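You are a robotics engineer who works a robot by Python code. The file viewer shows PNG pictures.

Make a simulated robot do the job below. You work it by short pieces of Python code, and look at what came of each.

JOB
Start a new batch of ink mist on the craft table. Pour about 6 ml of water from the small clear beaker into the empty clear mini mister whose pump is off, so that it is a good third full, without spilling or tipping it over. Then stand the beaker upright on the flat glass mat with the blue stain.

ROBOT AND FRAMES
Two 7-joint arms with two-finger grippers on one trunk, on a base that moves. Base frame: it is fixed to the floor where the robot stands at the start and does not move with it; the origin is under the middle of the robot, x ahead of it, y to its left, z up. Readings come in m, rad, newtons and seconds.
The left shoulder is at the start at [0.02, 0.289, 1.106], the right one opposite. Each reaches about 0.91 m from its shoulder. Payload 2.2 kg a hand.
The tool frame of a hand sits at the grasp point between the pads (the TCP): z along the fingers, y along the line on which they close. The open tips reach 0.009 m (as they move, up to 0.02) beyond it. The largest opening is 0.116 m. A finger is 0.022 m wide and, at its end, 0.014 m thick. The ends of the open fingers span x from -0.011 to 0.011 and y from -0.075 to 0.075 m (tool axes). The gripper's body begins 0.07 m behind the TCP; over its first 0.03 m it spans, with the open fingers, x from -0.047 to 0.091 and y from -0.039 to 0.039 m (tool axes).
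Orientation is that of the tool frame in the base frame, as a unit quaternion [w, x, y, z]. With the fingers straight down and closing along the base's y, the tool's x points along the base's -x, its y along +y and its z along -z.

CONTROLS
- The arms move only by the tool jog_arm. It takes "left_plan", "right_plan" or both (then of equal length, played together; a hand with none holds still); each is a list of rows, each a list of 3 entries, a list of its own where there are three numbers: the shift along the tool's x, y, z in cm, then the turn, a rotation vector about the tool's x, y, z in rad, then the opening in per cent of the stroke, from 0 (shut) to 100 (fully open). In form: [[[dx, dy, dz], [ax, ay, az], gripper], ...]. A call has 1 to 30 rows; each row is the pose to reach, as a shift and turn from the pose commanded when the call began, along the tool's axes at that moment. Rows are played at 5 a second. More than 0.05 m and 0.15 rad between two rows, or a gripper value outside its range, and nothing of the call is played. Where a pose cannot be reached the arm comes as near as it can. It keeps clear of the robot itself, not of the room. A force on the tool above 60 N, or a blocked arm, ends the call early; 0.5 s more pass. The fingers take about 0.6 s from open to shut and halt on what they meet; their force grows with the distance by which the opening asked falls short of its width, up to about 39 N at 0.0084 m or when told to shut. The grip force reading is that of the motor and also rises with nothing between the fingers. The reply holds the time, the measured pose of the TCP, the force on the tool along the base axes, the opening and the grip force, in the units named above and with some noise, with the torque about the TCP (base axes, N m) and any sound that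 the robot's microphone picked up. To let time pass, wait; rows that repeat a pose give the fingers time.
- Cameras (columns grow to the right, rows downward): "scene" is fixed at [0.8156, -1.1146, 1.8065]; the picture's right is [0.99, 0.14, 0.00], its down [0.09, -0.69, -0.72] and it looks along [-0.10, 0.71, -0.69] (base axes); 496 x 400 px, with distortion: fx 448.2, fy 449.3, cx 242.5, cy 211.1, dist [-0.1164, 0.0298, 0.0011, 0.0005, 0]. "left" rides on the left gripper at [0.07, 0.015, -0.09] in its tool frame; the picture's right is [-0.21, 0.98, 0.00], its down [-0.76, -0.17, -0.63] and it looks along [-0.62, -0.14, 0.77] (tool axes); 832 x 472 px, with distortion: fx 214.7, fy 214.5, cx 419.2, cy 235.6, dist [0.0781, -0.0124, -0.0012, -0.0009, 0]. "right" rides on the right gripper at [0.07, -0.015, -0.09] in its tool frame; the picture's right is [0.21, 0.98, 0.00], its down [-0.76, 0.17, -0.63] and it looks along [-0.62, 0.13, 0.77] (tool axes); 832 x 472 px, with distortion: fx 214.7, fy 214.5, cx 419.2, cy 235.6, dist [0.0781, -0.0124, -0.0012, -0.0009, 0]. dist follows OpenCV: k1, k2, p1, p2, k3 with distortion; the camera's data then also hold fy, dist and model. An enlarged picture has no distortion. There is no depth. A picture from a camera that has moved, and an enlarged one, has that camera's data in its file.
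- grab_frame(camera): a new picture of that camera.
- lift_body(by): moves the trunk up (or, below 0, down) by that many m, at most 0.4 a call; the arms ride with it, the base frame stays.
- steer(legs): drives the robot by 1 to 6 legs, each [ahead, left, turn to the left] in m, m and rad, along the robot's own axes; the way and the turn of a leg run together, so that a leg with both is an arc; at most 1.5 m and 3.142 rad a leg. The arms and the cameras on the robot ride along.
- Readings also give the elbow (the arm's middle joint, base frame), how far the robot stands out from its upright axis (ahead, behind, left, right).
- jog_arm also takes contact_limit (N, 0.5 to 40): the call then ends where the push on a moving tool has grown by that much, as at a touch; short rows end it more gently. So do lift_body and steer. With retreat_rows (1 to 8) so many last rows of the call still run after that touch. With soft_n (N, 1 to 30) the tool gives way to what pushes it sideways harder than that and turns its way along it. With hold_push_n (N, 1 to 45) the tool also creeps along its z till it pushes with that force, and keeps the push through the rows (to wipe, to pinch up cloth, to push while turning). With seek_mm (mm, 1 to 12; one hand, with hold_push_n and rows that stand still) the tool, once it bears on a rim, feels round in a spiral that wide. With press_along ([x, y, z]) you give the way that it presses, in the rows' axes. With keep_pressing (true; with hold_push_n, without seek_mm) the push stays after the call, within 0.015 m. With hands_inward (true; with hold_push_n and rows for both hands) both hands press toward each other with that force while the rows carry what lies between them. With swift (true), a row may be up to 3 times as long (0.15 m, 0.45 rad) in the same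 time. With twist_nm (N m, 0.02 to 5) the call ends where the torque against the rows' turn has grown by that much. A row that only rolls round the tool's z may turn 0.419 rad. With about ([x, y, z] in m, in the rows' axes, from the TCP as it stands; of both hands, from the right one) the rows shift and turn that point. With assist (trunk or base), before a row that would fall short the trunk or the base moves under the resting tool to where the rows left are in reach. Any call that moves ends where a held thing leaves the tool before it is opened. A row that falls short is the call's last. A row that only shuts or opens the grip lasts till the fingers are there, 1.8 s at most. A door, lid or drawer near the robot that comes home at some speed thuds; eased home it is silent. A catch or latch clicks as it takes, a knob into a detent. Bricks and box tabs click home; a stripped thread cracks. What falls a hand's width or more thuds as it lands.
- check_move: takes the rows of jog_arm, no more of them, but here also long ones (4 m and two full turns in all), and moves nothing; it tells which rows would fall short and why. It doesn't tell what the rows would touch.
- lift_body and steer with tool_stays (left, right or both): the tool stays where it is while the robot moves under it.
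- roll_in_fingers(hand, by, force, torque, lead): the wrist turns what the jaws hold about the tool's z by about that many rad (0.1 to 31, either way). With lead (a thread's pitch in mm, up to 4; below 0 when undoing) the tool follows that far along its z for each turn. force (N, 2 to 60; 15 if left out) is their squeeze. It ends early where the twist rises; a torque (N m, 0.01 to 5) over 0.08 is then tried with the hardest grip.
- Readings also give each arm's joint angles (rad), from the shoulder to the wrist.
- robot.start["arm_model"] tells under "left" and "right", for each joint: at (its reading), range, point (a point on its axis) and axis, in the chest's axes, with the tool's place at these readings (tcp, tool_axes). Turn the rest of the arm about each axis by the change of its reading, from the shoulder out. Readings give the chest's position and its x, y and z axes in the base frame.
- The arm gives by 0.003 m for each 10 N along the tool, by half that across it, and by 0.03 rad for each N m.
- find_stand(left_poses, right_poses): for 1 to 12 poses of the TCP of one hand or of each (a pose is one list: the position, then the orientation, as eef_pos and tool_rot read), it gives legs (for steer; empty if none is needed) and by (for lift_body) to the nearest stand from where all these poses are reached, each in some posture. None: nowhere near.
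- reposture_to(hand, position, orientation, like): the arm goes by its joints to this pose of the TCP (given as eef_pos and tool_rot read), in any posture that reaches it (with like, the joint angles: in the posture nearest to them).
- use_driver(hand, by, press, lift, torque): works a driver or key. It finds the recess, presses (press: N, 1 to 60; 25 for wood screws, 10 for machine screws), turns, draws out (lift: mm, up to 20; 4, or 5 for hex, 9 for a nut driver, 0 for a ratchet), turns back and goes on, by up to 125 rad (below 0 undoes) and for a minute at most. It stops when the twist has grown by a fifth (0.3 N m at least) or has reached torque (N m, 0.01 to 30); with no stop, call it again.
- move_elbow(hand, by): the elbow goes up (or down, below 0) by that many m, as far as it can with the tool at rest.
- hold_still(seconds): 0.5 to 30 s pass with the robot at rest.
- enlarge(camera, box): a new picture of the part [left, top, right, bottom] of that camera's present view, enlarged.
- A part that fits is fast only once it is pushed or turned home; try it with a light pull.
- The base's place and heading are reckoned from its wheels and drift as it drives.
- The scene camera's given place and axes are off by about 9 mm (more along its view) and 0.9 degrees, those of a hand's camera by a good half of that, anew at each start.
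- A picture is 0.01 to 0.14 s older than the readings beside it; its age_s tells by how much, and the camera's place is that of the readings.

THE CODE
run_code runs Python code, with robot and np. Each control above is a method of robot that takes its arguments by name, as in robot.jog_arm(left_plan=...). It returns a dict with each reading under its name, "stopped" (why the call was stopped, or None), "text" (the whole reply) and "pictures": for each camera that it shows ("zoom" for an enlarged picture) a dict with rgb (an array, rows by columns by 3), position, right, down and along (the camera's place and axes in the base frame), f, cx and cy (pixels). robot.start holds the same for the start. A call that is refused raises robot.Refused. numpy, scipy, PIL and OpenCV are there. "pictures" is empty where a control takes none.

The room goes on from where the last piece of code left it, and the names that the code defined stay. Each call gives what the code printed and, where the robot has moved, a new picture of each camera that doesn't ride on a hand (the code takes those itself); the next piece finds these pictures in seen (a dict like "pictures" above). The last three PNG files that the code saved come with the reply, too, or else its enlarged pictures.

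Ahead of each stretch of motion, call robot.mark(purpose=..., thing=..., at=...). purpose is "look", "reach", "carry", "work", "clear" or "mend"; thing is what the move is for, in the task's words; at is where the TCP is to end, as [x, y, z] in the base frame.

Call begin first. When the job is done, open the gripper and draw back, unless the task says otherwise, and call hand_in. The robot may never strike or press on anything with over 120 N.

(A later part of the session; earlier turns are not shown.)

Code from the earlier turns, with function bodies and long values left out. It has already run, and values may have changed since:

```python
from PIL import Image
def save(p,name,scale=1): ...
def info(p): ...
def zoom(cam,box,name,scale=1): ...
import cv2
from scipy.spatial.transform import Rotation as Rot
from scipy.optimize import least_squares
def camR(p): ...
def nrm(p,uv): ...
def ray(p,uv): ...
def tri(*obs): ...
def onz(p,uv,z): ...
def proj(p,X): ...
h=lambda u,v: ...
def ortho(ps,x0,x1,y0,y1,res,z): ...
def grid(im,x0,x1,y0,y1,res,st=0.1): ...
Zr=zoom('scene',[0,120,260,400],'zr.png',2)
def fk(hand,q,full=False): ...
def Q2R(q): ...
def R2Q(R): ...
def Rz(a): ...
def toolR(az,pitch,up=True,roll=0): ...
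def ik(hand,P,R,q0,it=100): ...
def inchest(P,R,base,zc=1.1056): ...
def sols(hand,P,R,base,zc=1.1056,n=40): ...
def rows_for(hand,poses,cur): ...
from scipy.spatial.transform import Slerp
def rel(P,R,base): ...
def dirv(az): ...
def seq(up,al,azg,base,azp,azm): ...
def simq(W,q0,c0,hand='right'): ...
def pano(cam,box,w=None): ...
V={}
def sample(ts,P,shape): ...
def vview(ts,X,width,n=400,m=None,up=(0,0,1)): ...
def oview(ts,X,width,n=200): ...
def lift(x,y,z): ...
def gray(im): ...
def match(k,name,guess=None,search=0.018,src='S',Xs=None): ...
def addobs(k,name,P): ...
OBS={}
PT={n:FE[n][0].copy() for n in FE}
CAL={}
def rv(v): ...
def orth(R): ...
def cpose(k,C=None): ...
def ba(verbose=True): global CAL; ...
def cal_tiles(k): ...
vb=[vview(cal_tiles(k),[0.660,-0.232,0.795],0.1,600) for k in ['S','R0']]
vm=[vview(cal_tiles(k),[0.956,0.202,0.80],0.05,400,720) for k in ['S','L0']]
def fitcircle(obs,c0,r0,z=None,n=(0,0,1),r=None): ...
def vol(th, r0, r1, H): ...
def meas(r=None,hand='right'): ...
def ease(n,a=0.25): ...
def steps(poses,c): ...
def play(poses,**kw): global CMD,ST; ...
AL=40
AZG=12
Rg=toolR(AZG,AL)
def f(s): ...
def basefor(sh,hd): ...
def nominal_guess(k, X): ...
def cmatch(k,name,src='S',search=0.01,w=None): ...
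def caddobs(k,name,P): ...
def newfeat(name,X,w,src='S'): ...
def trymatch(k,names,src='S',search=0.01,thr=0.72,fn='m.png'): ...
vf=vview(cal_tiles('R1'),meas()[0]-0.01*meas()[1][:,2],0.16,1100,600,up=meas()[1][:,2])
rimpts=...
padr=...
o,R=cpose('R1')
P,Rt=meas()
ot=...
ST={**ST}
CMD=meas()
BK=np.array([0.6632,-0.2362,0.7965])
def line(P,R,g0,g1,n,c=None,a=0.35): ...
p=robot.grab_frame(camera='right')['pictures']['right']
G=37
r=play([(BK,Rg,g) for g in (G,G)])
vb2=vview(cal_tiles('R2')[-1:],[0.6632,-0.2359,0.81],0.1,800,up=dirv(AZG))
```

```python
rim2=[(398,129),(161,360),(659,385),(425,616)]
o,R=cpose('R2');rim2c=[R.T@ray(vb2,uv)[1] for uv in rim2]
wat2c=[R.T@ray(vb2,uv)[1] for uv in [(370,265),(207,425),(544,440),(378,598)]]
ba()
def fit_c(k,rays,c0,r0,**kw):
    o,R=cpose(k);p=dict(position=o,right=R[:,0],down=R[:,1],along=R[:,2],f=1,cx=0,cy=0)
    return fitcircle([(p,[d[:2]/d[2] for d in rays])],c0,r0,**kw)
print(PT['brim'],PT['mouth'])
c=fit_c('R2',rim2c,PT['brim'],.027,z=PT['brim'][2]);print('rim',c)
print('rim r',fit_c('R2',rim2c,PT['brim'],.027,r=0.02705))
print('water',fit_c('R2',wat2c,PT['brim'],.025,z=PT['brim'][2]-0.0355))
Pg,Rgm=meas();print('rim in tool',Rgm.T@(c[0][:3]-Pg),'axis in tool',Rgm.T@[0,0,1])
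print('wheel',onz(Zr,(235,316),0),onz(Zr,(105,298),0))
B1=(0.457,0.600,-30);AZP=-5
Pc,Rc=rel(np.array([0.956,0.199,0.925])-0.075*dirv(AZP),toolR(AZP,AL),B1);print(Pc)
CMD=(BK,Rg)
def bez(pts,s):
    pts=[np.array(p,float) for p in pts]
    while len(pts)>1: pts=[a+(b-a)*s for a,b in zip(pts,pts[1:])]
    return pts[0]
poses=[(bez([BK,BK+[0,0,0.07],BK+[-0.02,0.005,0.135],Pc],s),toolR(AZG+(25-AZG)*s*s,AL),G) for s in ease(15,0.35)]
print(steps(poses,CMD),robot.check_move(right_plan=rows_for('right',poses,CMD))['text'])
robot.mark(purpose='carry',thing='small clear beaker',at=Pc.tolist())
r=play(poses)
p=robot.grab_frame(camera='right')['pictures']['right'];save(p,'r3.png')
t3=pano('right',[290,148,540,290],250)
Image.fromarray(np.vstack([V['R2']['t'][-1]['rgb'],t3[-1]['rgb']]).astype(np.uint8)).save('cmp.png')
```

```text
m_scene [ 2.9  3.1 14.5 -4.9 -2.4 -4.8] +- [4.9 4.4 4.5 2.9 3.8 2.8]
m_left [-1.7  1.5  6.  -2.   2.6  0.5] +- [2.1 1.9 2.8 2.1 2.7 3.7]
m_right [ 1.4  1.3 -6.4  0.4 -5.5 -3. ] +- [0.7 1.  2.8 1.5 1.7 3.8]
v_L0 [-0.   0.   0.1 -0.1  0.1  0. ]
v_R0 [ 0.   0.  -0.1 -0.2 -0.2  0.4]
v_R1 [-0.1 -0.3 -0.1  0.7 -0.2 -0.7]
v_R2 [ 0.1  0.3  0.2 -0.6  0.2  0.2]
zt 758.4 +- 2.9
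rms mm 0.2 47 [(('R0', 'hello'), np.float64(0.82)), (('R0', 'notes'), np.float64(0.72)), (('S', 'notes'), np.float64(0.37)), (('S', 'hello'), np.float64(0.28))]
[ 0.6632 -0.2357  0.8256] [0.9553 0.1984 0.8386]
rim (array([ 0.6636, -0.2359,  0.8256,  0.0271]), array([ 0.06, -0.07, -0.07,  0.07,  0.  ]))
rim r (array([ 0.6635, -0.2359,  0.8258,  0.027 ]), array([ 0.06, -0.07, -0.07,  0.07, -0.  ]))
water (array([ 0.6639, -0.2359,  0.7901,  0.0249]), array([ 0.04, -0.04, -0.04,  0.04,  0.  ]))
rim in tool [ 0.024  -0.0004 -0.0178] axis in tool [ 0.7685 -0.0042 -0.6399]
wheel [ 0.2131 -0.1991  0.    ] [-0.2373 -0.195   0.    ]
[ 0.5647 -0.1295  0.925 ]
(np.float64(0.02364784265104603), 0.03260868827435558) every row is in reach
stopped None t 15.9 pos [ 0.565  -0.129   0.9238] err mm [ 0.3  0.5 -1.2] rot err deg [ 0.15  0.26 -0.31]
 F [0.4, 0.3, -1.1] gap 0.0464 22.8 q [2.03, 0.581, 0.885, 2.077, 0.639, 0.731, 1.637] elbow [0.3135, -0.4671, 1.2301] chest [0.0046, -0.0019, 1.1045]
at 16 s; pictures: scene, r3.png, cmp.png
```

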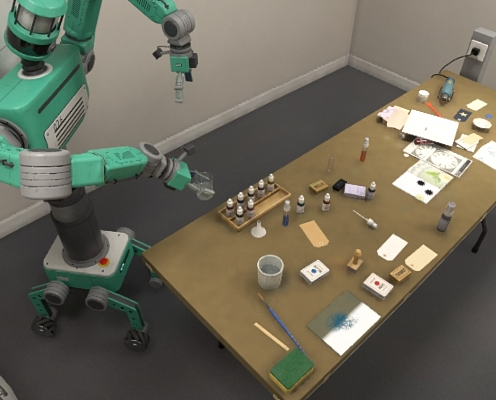

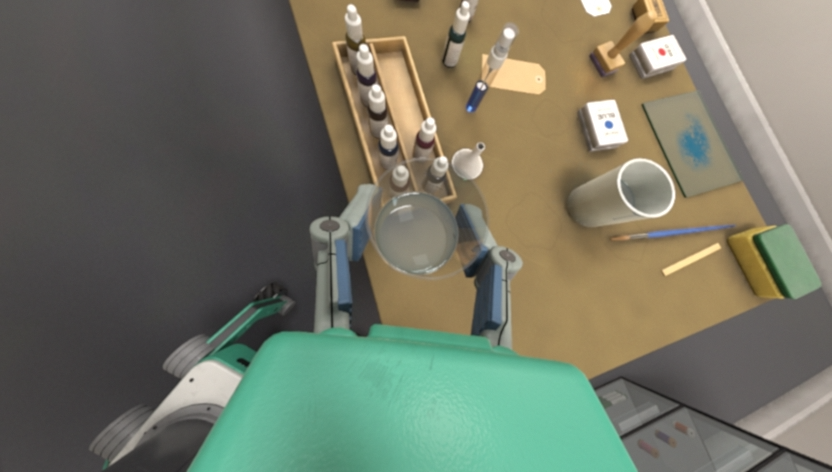

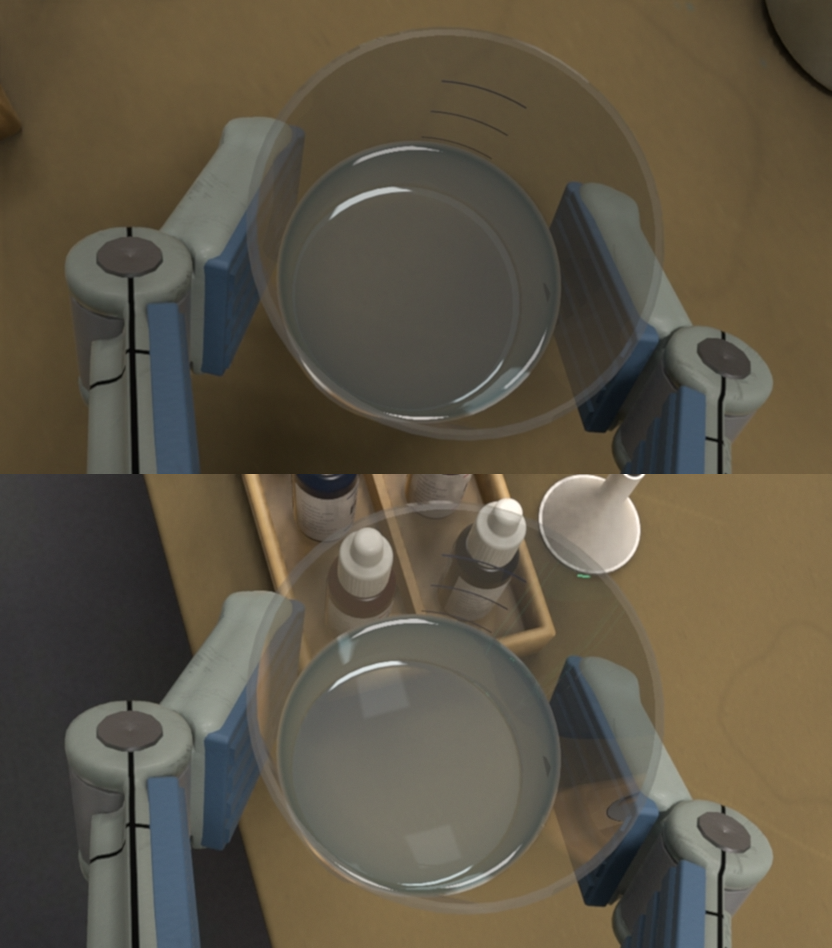

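```python
V['R3']=dict(cam='right',stand=0,t=pano('right',[440,0,760,290],180))
trymatch('R3',['ftip','stick','stain','blue','red','tag1h','wtag'],search=0.008,thr=0.7)
ba()
def leg_to(B):
    x,y,h=ST['robot x, y, heading'];th=np.radians(B[2])-h
    d=Rz(np.degrees(h))[:2,:2].T@np.array([B[0]-x,B[1]-y])
    if abs(th)>1e-4:
        d=np.linalg.solve(np.array([[np.sin(th),-(1-np.cos(th))],[1-np.cos(th),np.sin(th)]])/th,d)
    return [float(d[0]),float(d[1]),float(th)]
print(leg_to(B1))
robot.mark(purpose='carry',thing='small clear beaker',at=(np.array([0.956,0.199,0.925])-0.075*dirv(AZP)).tolist())
r=robot.steer(legs=[leg_to(B1)]);print(r['text']);ST={**ST,**r};CMD=meas()
for h_ in ['left','right']:
    p=robot.grab_frame(camera=h_)['pictures'][h_];save(p,h_+'4.png');globals()[h_+'4']=p
```

```text
ftip 0.89 [0.4 0.7] ok
stick 0.88 [-0.2 -0.1] ok
stain 0.91 [-0.3  0. ] ok
blue 0.94 [0.1 0.4] ok
red 0.96 [-0.2 -0.4] ok
tag1h 0.98 [0.1 0.2] ok
wtag 0.54 [-0.6 -0.8] --
m_scene [ 1.8  1.7 13.3 -5.7 -1.4 -3.9] +- [4.4 3.8 4.  2.6 3.4 2.4]
m_left [-0.4  1.6  5.9 -2.3  1.2  1. ] +- [1.8 1.7 2.7 1.9 2.3 3.3]
m_right [ 1.7  1.5 -7.   0.5 -5.9 -3.2] +- [0.6 0.9 2.6 1.2 1.4 3.2]
v_L0 [-0.   0.   0.1 -0.1  0.   0. ]
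v_R0 [ 0.   0.  -0.2 -0.1 -0.2  0.7]
v_R1 [-0.1 -0.4 -0.2  0.6 -0.3 -0.6]
v_R2 [ 0.1  0.3  0.2 -0.5  0.1  0.3]
v_R3 [ 0.1  0.1  0.1  0.   0.1 -0.5]
zt 758.5 +- 2.8
rms mm 0.2 53 [(('R0', 'notes'), np.float64(0.85)), (('R0', 'hello'), np.float64(0.7)), (('S', 'notes'), np.float64(0.37)), (('S', 'hello'), np.float64(0.28))]
[0.28778756964377356, 0.7063769310620032, -0.5215987755982988]
clock: 20.1
left_eef_pos: [0.9157, 0.5028, 1.0937]
left_tool_rot: [-0.001, 0.249, 0.968, 0.0]
left_contact_force: [0.0, 1.0, 0.2]
left_ft_torque: [0.01, 0.0, 0.04]
left_finger_gap: 0.1146
left_grasp_force: 0.0
left_joint angles: [2.81, -0.068, 0.374, 1.742, -0.068, -1.066, 0.407]
left_elbow: [0.7218, 0.7471, 1.4398]
right_eef_pos: [0.8853, 0.2226, 0.9248]
right_tool_rot: [0.014, 0.906, -0.035, 0.422]
right_contact_force: [-0.4, -0.4, 0.6]
right_ft_torque: [0.01, -0.03, 0.01]
right_finger_gap: 0.0464
right_grasp_force: 22.3
right_joint angles: [2.032, 0.583, 0.885, 2.079, 0.637, 0.73, 1.635]
right_elbow: [0.5018, 0.0466, 1.2282]
trunk travel left (down, up): [-0.249, 0.241]
robot x, y, heading: [0.4543, 0.6092, -0.505]
stands out: [0.6, 0.31, 0.349, 0.55]
chest position: [0.458, 0.6051, 1.1041]
chest axes: [[0.8757, -0.4829, -0.0038], [0.4829, 0.8757, 0.0011], [0.0027, -0.0028, 1.0]]
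at 20 s; pictures: scene, m.png, left4.png, right4.png
```

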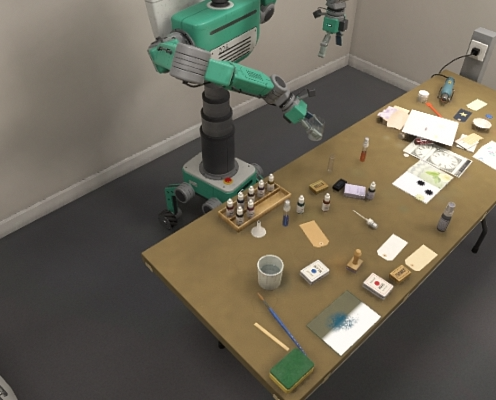

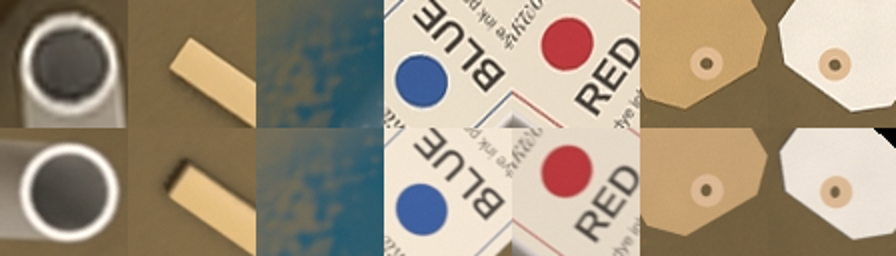

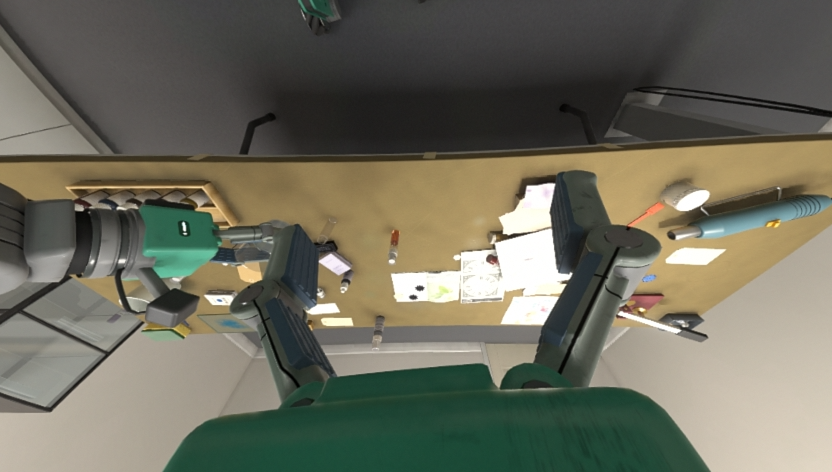

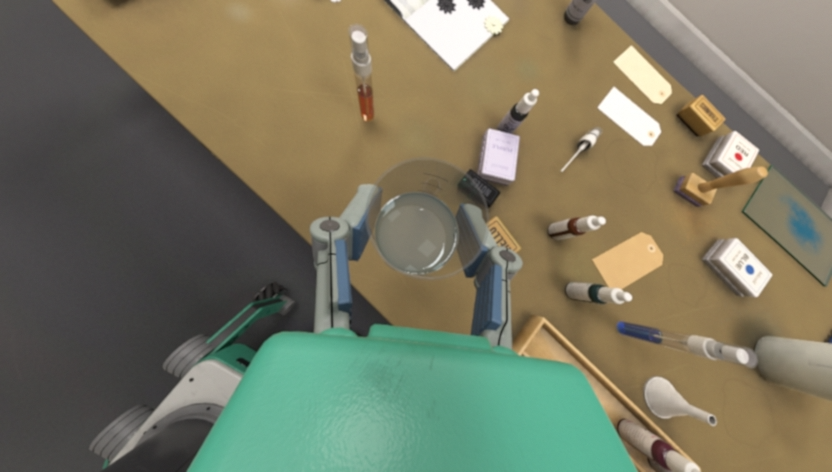

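```python
V['R4']=dict(cam='right',stand=1,t=pano('right',[400,0,830,440],200)+pano('right',[350,140,500,225],150))
V['L4']=dict(cam='left',stand=1,t=pano('left',[200,205,470,340],140)+pano('left',[260,195,398,273],138))
trymatch('R4',['ftip','stain','blue','red','tag1h','wtag','ctag','purple','pap','thanks','fl1','fl2'],search=0.04,thr=0.7,fn='m1.png')
trymatch('L4',['stain','blue','ctag','purple','pap','fl1','fl2','wfl'],search=0.04,thr=0.7,fn='m2.png')
Image.fromarray(np.vstack([V['R4']['t'][-1]['rgb'],V['L4']['t'][-1]['rgb']]).astype(np.uint8)).save('cmp.png')
```

```text
ftip 0.84 [-0.2  1.8] ok
stain 0.92 [-1.   0.5] ok
blue 0.91 [-0.9  0.8] ok
red 0.91 [-0.7 -0.2] ok
tag1h 0.98 [-0.8  0.8] ok
wtag 0.98 [-0.8 -0.4] ok
ctag 0.99 [-0.6 -0.7] ok
purple 0.92 [-0.9 -0.1] ok
pap 0.88 [-1.2 -1.1] ok
thanks 0.83 [-0.7 -0.5] ok
fl1 0.38 [-1.4 -0.8] --
fl2 0.4 [-1.  -0.7] --
stain 0.91 [0.7 6.9] ok
blue 0.86 [0.5 5.8] ok
ctag 0.97 [-1.4  4.7] ok
purple 0.92 [-0.8  3.2] ok
pap 0.9 [-1.9  2.6] ok
fl1 0.86 [-2.5  3. ] ok
fl2 0.86 [-2.3  3.3] ok
wfl 0.6 [ 21.7 -20.1] --
at 20 s; pictures: m1.png, m2.png, cmp.png
```

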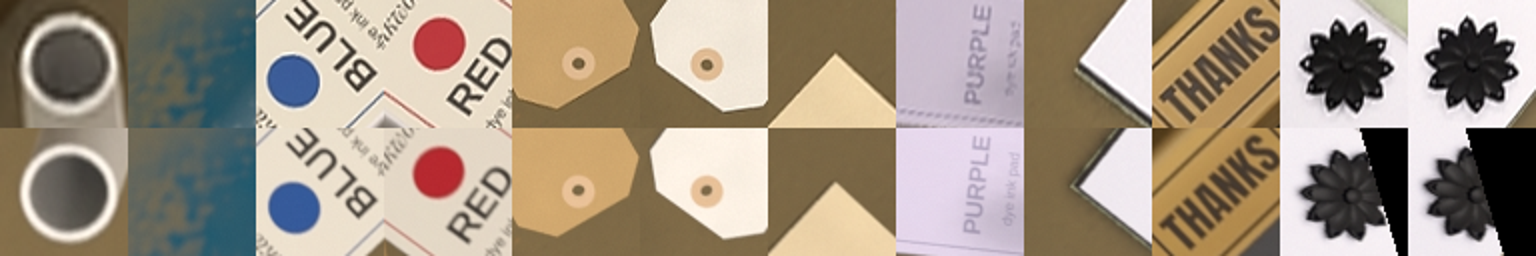

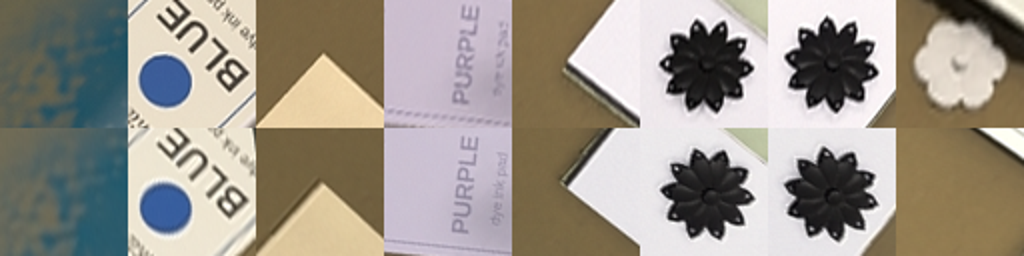

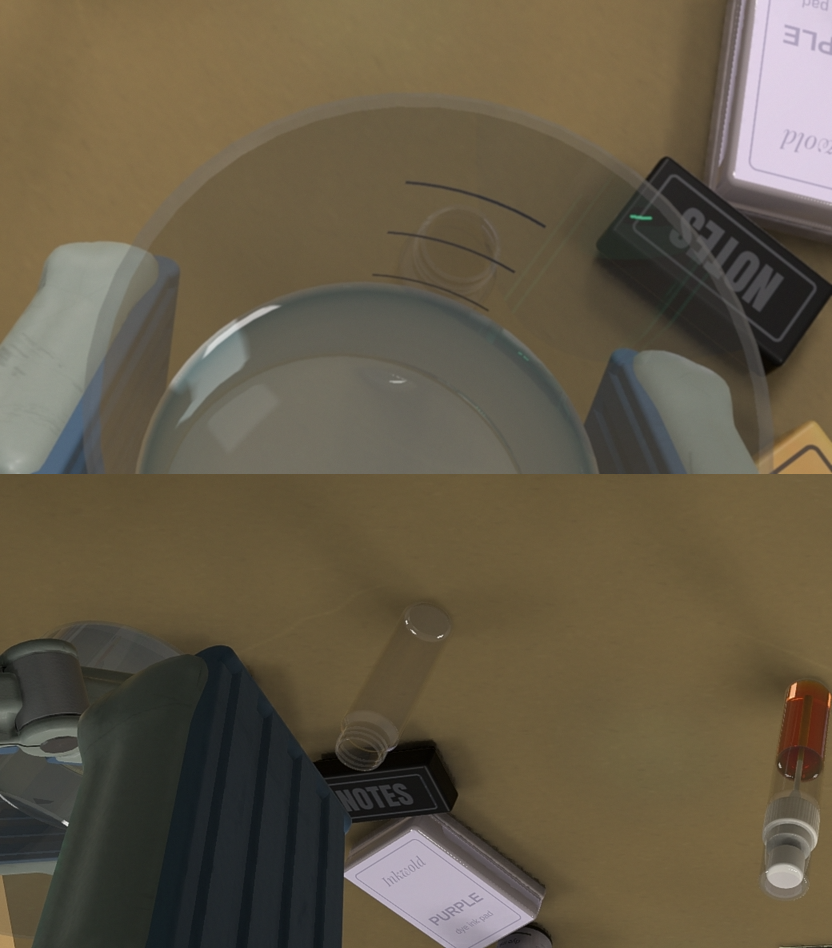

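```python
def pixobs(k,name,t,uv):
    d=nrm(t,uv);OBS[(k,name)]=d/np.linalg.norm(d)
pixobs('R4','mouth',V['R4']['t'][-1],(457,245));pixobs('L4','mouth',V['L4']['t'][-1],(360,275))
trymatch('L4',['notes'],thr=0.55);trymatch('R4',['notes'],thr=0.55)
OBS.pop(('R0','notes'))
ba();print('mouth',PT['mouth'])
def w2o(X,stand):
    b=CAL.get('b_%d'%stand,np.zeros(3));c=np.array([0.8,0,0]);return rv([0,0,b[2]]).T@(np.array(X)-c-[b[0],b[1],0])+c
def o2w(X,stand):
    b=CAL.get('b_%d'%stand,np.zeros(3));c=np.array([0.8,0,0]);return rv([0,0,b[2]])@(np.array(X)-c)+c+[b[0],b[1],0]
c=fit_c('R2',rim2c,PT['brim'],.027,z=PT['brim'][2])[0];RIMT=Rgm.T@(c[:3]-Pg);RR=c[3];AXT=Rgm.T@[0,0,1]
fw=np.array([0,0,1.])-AXT*AXT[2];fw/=np.linalg.norm(fw);LIPT=RIMT+RR*fw
print(c,RIMT,LIPT)
print([(t,round(vol(t,0.0238,0.0262,0.0656),1)) for t in range(48,64,1)])
MO=w2o(PT['mouth'],1);print(MO)
def pourpose(lip,tilt,az=None):
    R=toolR(AZP if az is None else az,AL+tilt);return (np.array(lip)-R@LIPT,R,G)
lip0=CMD[0]+CMD[1]@LIPT;lip1=MO-0.005*dirv(AZP)+[0,0,0.018]
sl=Slerp([0,1],Rot.from_matrix([CMD[1],toolR(AZP,AL+46)]))
poses=[]
for s in ease(24,0.35):
    R=sl(min(s,1)).as_matrix();poses.append((lip0+(lip1-lip0)*s-R@LIPT,R,G))
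print(steps(poses,CMD),poses[-1][0])
print(robot.check_move(right_plan=rows_for('right',poses+[pourpose(lip1-[0,0,0.012],t) for t in (52,56,60,64)],CMD))['text'])
```

```text
notes 0.86 [-0.6  3.2] ok
notes 0.8 [-0.9 -0. ] ok
m_scene [ 4.1 -2.1 14.9 -8.4 -2.9 -4.2] +- [3.3 3.3 3.5 2.1 2.5 2. ]
m_left [ 0.5  1.1  7.  -3.2 -1.2 -0.8] +- [1.5 1.5 2.5 1.5 1.7 2.6]
m_right [ 1.2  1.1 -6.8 -0.6 -5.  -5.4] +- [0.5 0.9 2.6 1.  1.1 2.6]
v_L0 [ 0.1 -0.2  0.2  0.5  0.7 -0.4]
v_L4 [-0.1  0.2 -0.2 -0.6 -0.7  0.4]
b_1 [ 0.1  0.2 -0.9] +- [1.4 2.  1.5]
v_R0 [ 0.   0.  -0.2  0.3 -0.1  0.6]
v_R1 [-0.1 -0.4 -0.2  0.9  0.1 -0.5]
v_R2 [ 0.1  0.3  0.2 -0.6  0.3  0.4]
v_R3 [ 0.1  0.1  0.1  0.   0.2 -0.1]
v_R4 [-0.1 -0.1  0.1 -0.7 -0.5 -0.6]
zt 758.2 +- 2.7
rms mm 0.16 73 [(('L4', 'mouth'), np.float64(0.53)), (('L0', 'mouth'), np.float64(0.52)), (('R0', 'stain'), np.float64(0.34)), (('S', 'brim'), np.float64(0.31))]
mouth [0.9557 0.1994 0.8368]
[ 0.6638 -0.2358  0.8256  0.0272] [ 0.0242 -0.0005 -0.0177] [ 0.0416 -0.0006  0.0032]
[(48, 69.8), (49, 67.8), (50, 65.7), (51, 63.6), (52, 61.4), (53, 59.1), (54, 56.7), (55, 54.3), (56, 51.9), (57, 49.5), (58, 47.2), (59, 44.9), (60, 42.6), (61, 40.3), (62, 38.1), (63, 35.9)]
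[0.9555 0.1994 0.8368]
(np.float64(0.004867192013222614), 0.05140406329952604) [0.9089 0.2029 0.8551]
every row is in reach
at 20 s; pictures: scene, m.png
```

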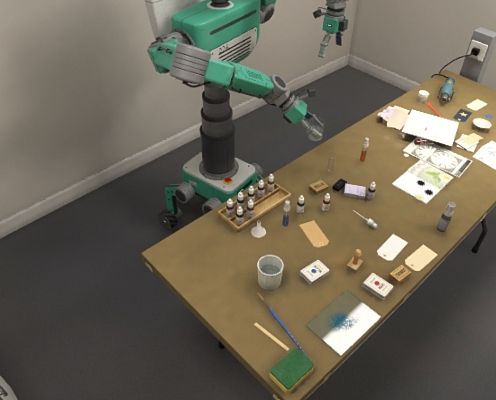

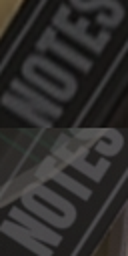

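```python
def avgzoom(cam,box,n=3):
    ps=[robot.enlarge(camera=cam,box=box)['pictures']['zoom'] for _ in range(n)]
    return dict(ps[0],rgb=np.mean([p['rgb'] for p in ps],0).round().astype(np.uint8))
SB=[299,136,359,184];LB=[262,197,390,269]
Sref=avgzoom('scene',SB);Lref=avgzoom('left',LB)
robot.mark(purpose='work',thing='pour water from the small clear beaker into the mini mister',at=pourpose(MO-0.002*dirv(AZP)+[0,0,0.006],58)[0].tolist())
r=play(poses)
LOG=[]
def enh(im,lo=None,hi=None):
    g=im.astype(np.float32);m=np.median(g.reshape(-1,3)[g.reshape(-1,3).sum(1)>0],0)
    return np.clip((g-m)*2.2+m*0.5+55,0,255).astype(np.uint8)
def look(tag):
    p=robot.grab_frame(camera='right')['pictures']['right'];u,v=proj(p,MO)[0]
    V['R'+tag]=dict(cam='right',stand=1,t=[avgzoom('right',[int(u-70),int(v-35),int(u+70),int(v+45)],2)],full=p)
    V['L'+tag]=dict(cam='left',stand=1,t=[avgzoom('left',LB)]);CAL['v_L'+tag]=CAL['v_L4']
    V['S'+tag]=dict(cam='scene',stand=0,t=[avgzoom('scene',SB)])
    M=PT['mouth']
    vs=[vview(cal_tiles('S'+tag),M+[-0.008,0,-0.025],0.06,480,880),vview(cal_tiles('L'+tag),M+[-0.005,0,-0.025],0.06,480,880)]
    vr=vview(cal_tiles('R'+tag),M-[0.003,0,0],0.05,800,640,up=dirv(AZP))
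    Image.fromarray(np.hstack([enh(v['rgb']) for v in vs])).save('side.png');Image.fromarray(enh(vr['rgb'])).save('top.png')
    P,R=meas();ax=R@AXT;tilt=np.degrees(np.arccos(ax[2]));dn=np.array([0,0,-1.])+ax*ax[2];dn/=np.linalg.norm(dn)
    lip=P+R@RIMT+RR*dn;d=Rz(AZP).T@(lip-MO)*1000
    print('tilt %.2f'%tilt,'az %.1f'%np.degrees(np.arctan2(ax[1],ax[0])),'lip rel mouth mm',np.round(d,1))
    LOG.append(dict(tag=tag,vs=vs,vr=vr,P=P,R=R,tilt=tilt,clock=ST['clock']));return vs,vr
vs,vr=look('5');save(V['R5']['full'],'r5.png')
```

```text
stopped None t 25.1 pos [0.9108 0.2038 0.8551] err mm [1.9 0.9 0. ] rot err deg [-0.18 -0.12  0.17]
 F [-0.3, 0.7, -1.0] gap 0.0464 22.7 q [1.929, 0.251, 0.86, 1.395, 2.037, 1.009, 0.487] elbow [0.5978, 0.1196, 1.211] chest [0.458, 0.6047, 1.105]
tilt 46.08 az -4.3 lip rel mouth mm [-3.2  1.3 18.1]
at 26 s; pictures: scene, side.png, top.png, r5.png
```

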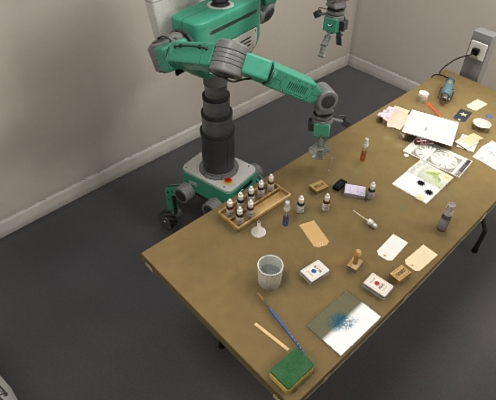

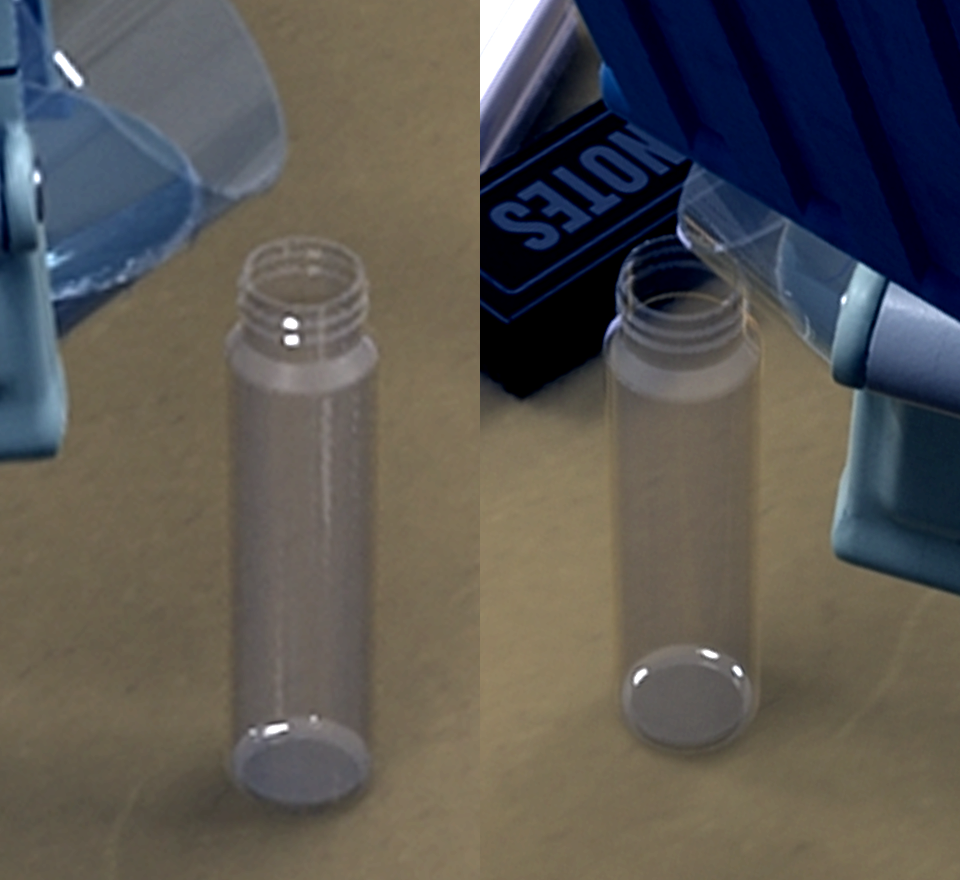

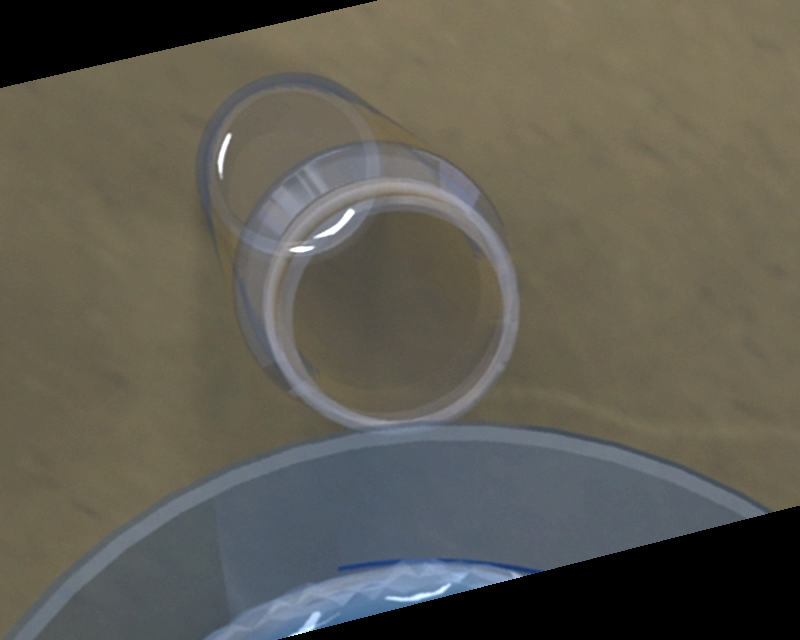

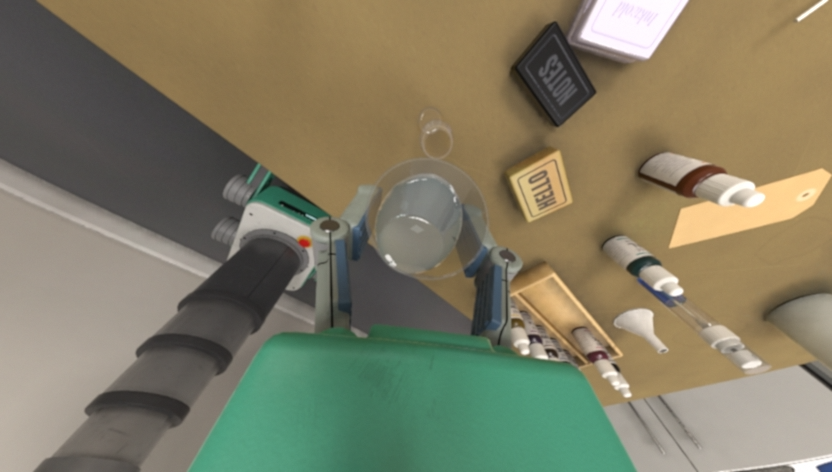

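```python
t5=pano('right',[290,148,540,290],250)
Image.fromarray(np.vstack([V['R2']['t'][-1]['rgb'],t5[-1]['rgb']]).astype(np.uint8)).save('cmp.png')
def circ(c,r,n=(0,0,1),N=60):
    n=np.array(n,float);a=np.cross(n,[0,1,0]);a/=np.linalg.norm(a);b=np.cross(n,a);t=np.linspace(0,2*np.pi,N,endpoint=False)
    return np.array(c)+r*(np.outer(np.cos(t),a)+np.outer(np.sin(t),b))
def dots(im,p,X,col):
    for u,v in proj(p,X):
        if 0<=u<im.shape[1] and 0<=v<im.shape[0]: cv2.circle(im,(int(round(u)),int(round(v))),1,col,-1)
print('mouth in top view',fitcircle([(vr,[(278,316),(520,316),(399,197),(399,434)])],PT['mouth'],.0075,z=PT['mouth'][2]))
print('inner',fitcircle([(vr,[(293,316),(505,316),(399,211),(399,420)])],PT['mouth'],.0075,z=PT['mouth'][2]))
print('base outer',fitcircle([(vr,[(196,165),(290,72),(381,165),(290,255)])],PT['mouth'],.0075,z=CAL['zt']+0.003))
def overlay(L):
    ims=[]
    for v in L['vs']+[L['vr']]:
        im=np.ascontiguousarray(enh(v['rgb']))
        c=o2w(L['P']+L['R']@RIMT,1);ax=L['R']@AXT
        dots(im,v,circ(c,RR,ax,120),(255,0,0));dots(im,v,circ(PT['mouth'],0.0075,N=24),(0,255,0))
        dots(im,v,circ(np.r_[PT['mouth'][:2],CAL['zt']+0.002],0.0092,N=24),(0,255,0))
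        dots(im,v,[o2w(L['P']+L['R']@LIPT,1)-[0,0,z] for z in np.arange(0,0.02,0.002)],(255,255,0))
        if 'zw' in L:
            X=circ(c,0.0262,ax,120);X0=circ(c-0.0656*ax,0.0238,ax,120);s=(L['zw']-X[:,2])/(X0[:,2]-X[:,2]);W=X+(X0-X)*s[:,None]
            dots(im,v,W[(s>=0)&(s<=1)],(0,255,255))
        ims.append(im)
    Image.fromarray(np.hstack(ims[:2])).save('side.png');Image.fromarray(ims[2]).save('top.png')
L=LOG[-1];c=o2w(L['P']+L['R']@RIMT,1);ax=L['R']@AXT;f_=L['R']@fw
for s in np.arange(0.008,0.018,0.001):
    X=c-s*ax+f_*(0.0262-0.037*s);print(round(s,3),proj(vr,X).round(),proj(vs[0],X).round(),proj(vs[1],X).round(),round(vol(L['tilt'],0.0238,0.0262-0.037*s,0.0656-s),1),X[2])
overlay(L)
```

```text
mouth in top view (array([0.9529, 0.1994, 0.8368, 0.0076]), array([ 0.04,  0.04, -0.04, -0.04,  0.  ]))
inner (array([0.9529, 0.1994, 0.8368, 0.0067]), array([ 0.01,  0.01, -0.01, -0.01,  0.  ]))
base outer (array([0.9535, 0.2002, 0.7612, 0.0092]), array([ 0.04, -0.04,  0.04, -0.04,  0.  ]))
0.008 [[408. 487.]] [[225. 182.]] [[275. 230.]] 58.2 0.8503120867044065
0.009 [[407. 496.]] [[219. 186.]] [[281. 236.]] 56.3 0.8496450903891426
0.01 [[405. 505.]] [[213. 191.]] [[287. 241.]] 54.5 0.8489780940738787
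0.011 [[404. 515.]] [[206. 195.]] [[293. 246.]] 52.6 0.8483110977586147
0.012 [[402. 524.]] [[200. 200.]] [[299. 252.]] 50.7 0.8476441014433508
0.013 [[401. 532.]] [[194. 204.]] [[305. 257.]] 48.9 0.8469771051280869
0.014 [[399. 541.]] [[188. 208.]] [[311. 263.]] 47.0 0.846310108812823
0.015 [[398. 550.]] [[182. 213.]] [[317. 268.]] 45.2 0.8456431124975591
0.016 [[397. 558.]] [[176. 217.]] [[323. 274.]] 43.3 0.8449761161822952
0.017 [[395. 567.]] [[170. 222.]] [[329. 279.]] 41.5 0.8443091198670312
at 26 s; pictures: cmp.png, side.png, top.png
```

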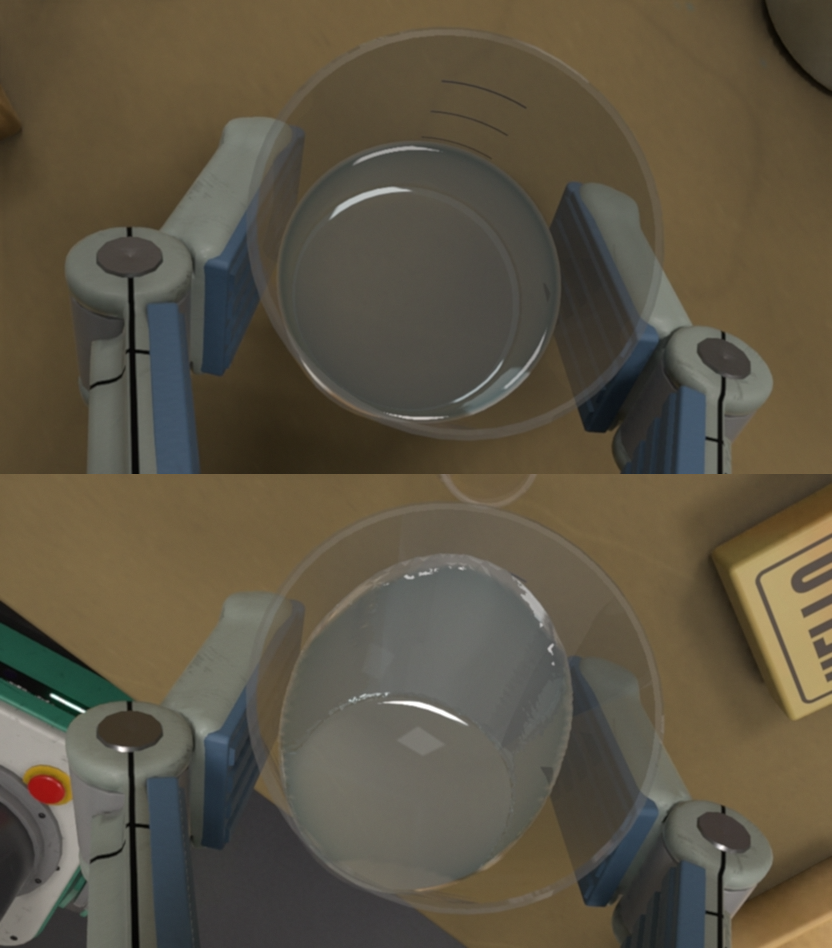

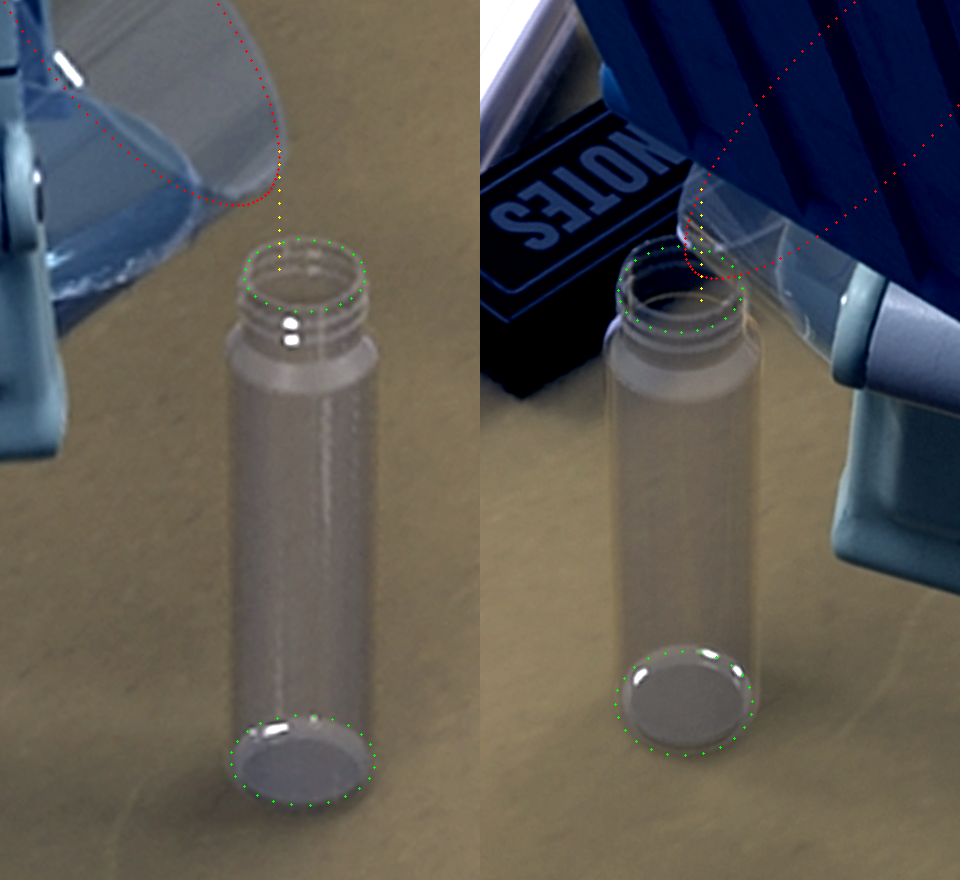

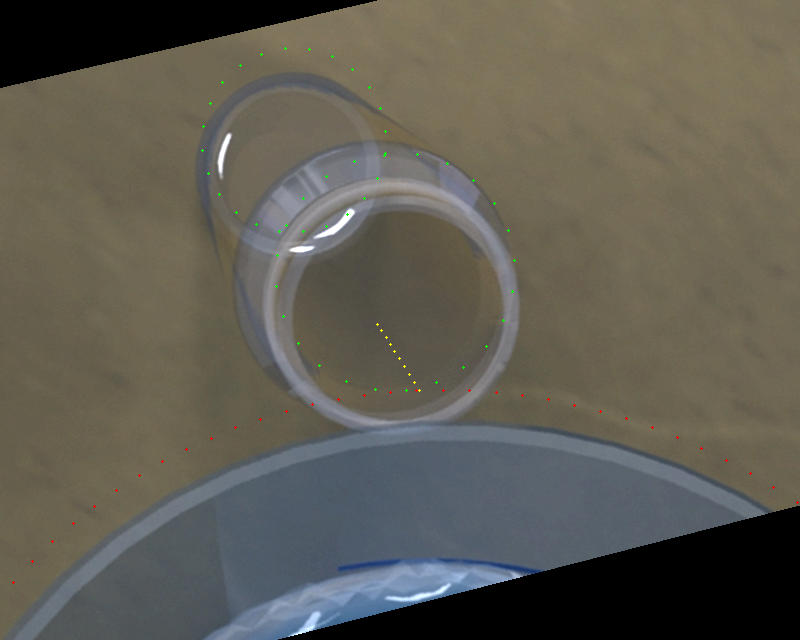

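```python
def tool_from_cam(p):
    Rc=orth(camR(p));R=Rc@RCT.T;return np.array(p['position'])-R@PCT,R
P_,R_=meas(robot.start);RCT=R_.T@orth(camR(right0));PCT=R_.T@(np.array(right0['position'])-P_);print(PCT,RCT.T)
a=np.array([0.07,-0.015,-0.09]);
for k,(P_,R_) in {'R2':(Pg,Rgm),'R5':meas()}.items():
    P,R=tool_from_cam(V[k]['t'][0]);print(k,(P-P_)*1000,np.degrees(Rot.from_matrix(R@R_.T).as_rotvec()))
print(V['R5']['full']['position'],V['R5']['t'][0]['position'],t5[0]['position'],V['L5']['t'][0]['position'],V['L4']['t'][0]['position'],V['L5']['t'][0]['along'],V['L4']['t'][0]['along'])
# rim in the hand camera, by edge search
from scipy.ndimage import map_coordinates,gaussian_filter1d
def camonly(t): return dict(t,position=[0,0,0],right=[1,0,0],down=[0,1,0],along=[0,0,1])
o,R=cpose('R2');RIMC=R.T@(fit_c('R2',rim2c,PT['brim'],.027,z=PT['brim'][2])[0][:3]-o);AXC=R.T@[0,0,1]
def unwrap(t,c,n,rs,N=360):
    p=camonly(t);g=np.asarray(t['rgb']).astype(float)
    out=np.zeros((len(rs),N,3))
    for i,r_ in enumerate(rs):
        uv=proj(p,circ(c,r_,n,N))
        for ch in range(3): out[i,:,ch]=map_coordinates(g[...,ch],[uv[:,1],uv[:,0]],order=1)
    return out
rs=np.arange(0.0245,0.0295,0.00005)
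ims=[cv2.resize(enh(unwrap(t,RIMC,AXC,rs)),(1080,200)) for t in [V['R2']['t'][-1],t5[-1],V['R5']['t'][0]]]
for im in ims: im[int((RR-0.0245)/0.000025),::6]=(255,0,0)
Image.fromarray(np.vstack(ims)).save('unw.png')
o,R=cpose('R5');c=o+R@RIMC;ax=R@AXC;dn=np.array([0,0,-1.])+ax*ax[2];dn/=np.linalg.norm(dn);print('lip by cam',c+RR*dn,np.degrees(np.arccos(ax[2])),proj(vr,c+RR*dn))
```

```text
[ 0.0685 -0.0158 -0.0906] [[ 0.2149  0.9766  0.0002]
 [-0.7556  0.1664 -0.6336]
 [-0.6188  0.136   0.7737]]
R2 [2.7268 1.1882 1.2876] [ 0.0527 -0.1917  0.08  ]
R5 [ 1.0057 -0.214  -0.4001] [ 0.12    0.1041 -0.0306]
[0.9749 0.2142 0.9499] [0.9749 0.2142 0.9499] [0.9744 0.2145 0.9493] [0.8637 0.5516 1.1846] [0.8637 0.5497 1.1838] [ 0.4749 -0.4156 -0.7757] [ 0.4744 -0.4146 -0.7766]
lip by cam [0.9511 0.2006 0.8554] 46.36523571080639 [[429.4736 421.1311]]
at 26 s; pictures: unw.png
```

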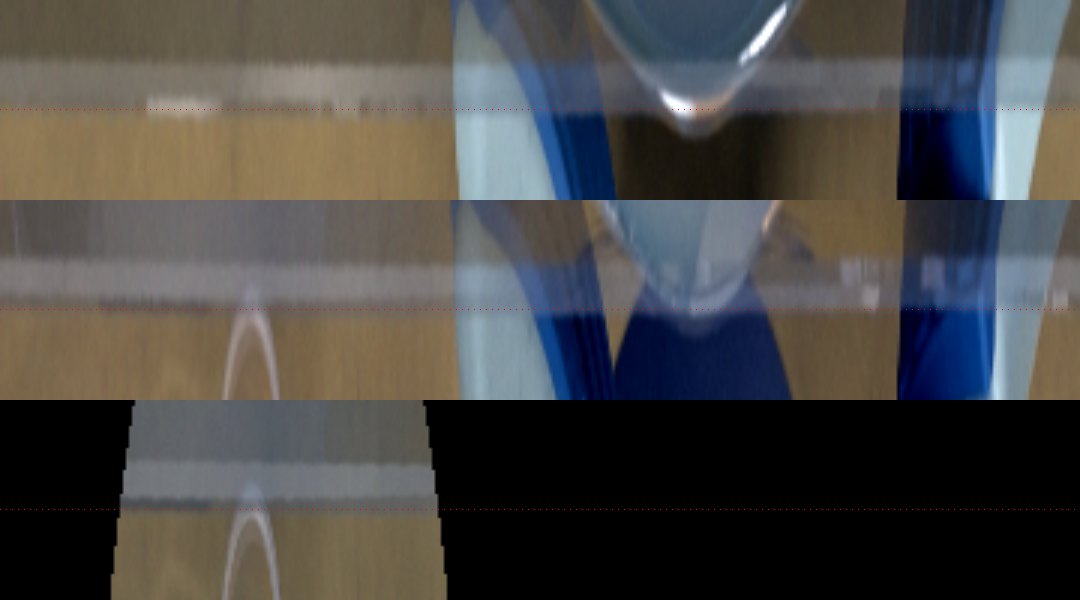

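```python
RR=0.02725;RIMC=RIMC-0.0001*(cpose('R2')[1].T@dirv(AZG))
def relfit(L,mR,mS,mL,rimS,rimL,rm=None):
    o,R=cpose('R'+L['tag']);M=PT['mouth'];vr=L['vr'];vs=L['vs'];dR=ray(vr,mR)[1];ax=R@AXC
    dn=np.array([0,0,-1.])+ax*ax[2];dn/=np.linalg.norm(dn)
    def res(x):
        c=M-dR*x[0]+R@RIMC;out=[]
        for v,m,pts in ((vs[0],mS,rimS),(vs[1],mL,rimL)):
            uv=proj(v,circ(c,RR,ax,1500))+np.array(m)-proj(v,M)[0]
            for q in pts: out.append(-cv2.pointPolygonTest(uv.astype(np.float32),(float(q[0]),float(q[1])),True)/8)
        return out
    s=least_squares(res,[0.12],x_scale=1e-3,diff_step=1e-3)
    lip=-dR*s.x[0]+R@RIMC+RR*dn
    print('depth',s.x,'nominal',np.linalg.norm(M-o),'res mm',np.round(s.fun,2),'lip rel',np.round(Rz(AZP).T@lip*1000,2),'tilt',np.degrees(np.arccos(ax[2])).round(2))
    return lip
lip=relfit(LOG[-1],(399,315.5),(304,272),(202,281),[(287,140),(270,70),(238,8),(275,180),(240,197)],[(198,220),(228,251),(207,180),(207,243)])
o,R=cpose('R5');c=o+R@RIMC;ax=R@AXC;dn=np.array([0,0,-1.])+ax*ax[2];dn/=np.linalg.norm(dn)
for s in np.arange(0.010,0.016,0.001):
    X=c-s*ax+dn*(0.026-0.033*s);print(round(s,3),proj(vr,X).round(),round(vol(46.3,0.0238,0.026-0.033*s,0.0656-s),1))
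print([(t,round(vol(t,0.0238,0.026,0.0656),1)) for t in range(52,66,1)])
```

```text
depth [0.1238] nominal 0.122278594073043 res mm [-0.23 -0.19 -0.16 -0.24  0.58 -0.11 -0.6   0.15 -0.64] lip rel [-1.91  1.02 19.69] tilt 46.37
0.01 [[415. 539.]] 54.1
0.011 [[414. 548.]] 52.3
0.012 [[412. 557.]] 50.4
0.013 [[411. 566.]] 48.6
0.014 [[409. 574.]] 46.7
0.015 [[408. 583.]] 44.9
[(52, 61.5), (53, 59.2), (54, 56.9), (55, 54.5), (56, 52.1), (57, 49.8), (58, 47.4), (59, 45.1), (60, 42.8), (61, 40.5), (62, 38.3), (63, 36.1), (64, 34.0), (65, 31.9)]
at 26 s; pictures: none, as the robot has not moved
```

```python
LIPC=lip1.copy();TILT=46
def pour_to(tilt,d=(0,0,0),n=10,hold=0,**kw):
    global LIPC,TILT
    l1=LIPC+Rz(AZP)@np.array(d)/1000
    poses=[pourpose(LIPC+(l1-LIPC)*s,TILT+(tilt-TILT)*s) for s in ease(n,0.35)]
    r=play(poses+[poses[-1]]*hold,**kw);LIPC=l1;TILT=tilt
    extra={k:v for k,v in r.items() if k not in robot.start}
    if extra: print(extra)
    return r
r=pour_to(54,(-0.3,-0.7,-12),n=12)
vs,vr=look('6')
```

```text
stopped None t 28.7 pos [0.9112 0.2019 0.849 ] err mm [ 2.2 -0.3  0.1] rot err deg [0.18 0.12 0.06]
 F [-0.7, -0.5, -1.4] gap 0.0464 22.7 q [1.866, 0.194, 0.885, 1.232, 2.129, 1.185, 0.382] elbow [0.6187, 0.1374, 1.1901] chest [0.4582, 0.6049, 1.105]
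{"right joints allow a turn about the tool's z of": [2.967, -3.491]}
tilt 54.36 az -4.8 lip rel mouth mm [-3.1 -0.9  6. ]
at 29 s; pictures: scene, side.png, top.png
```

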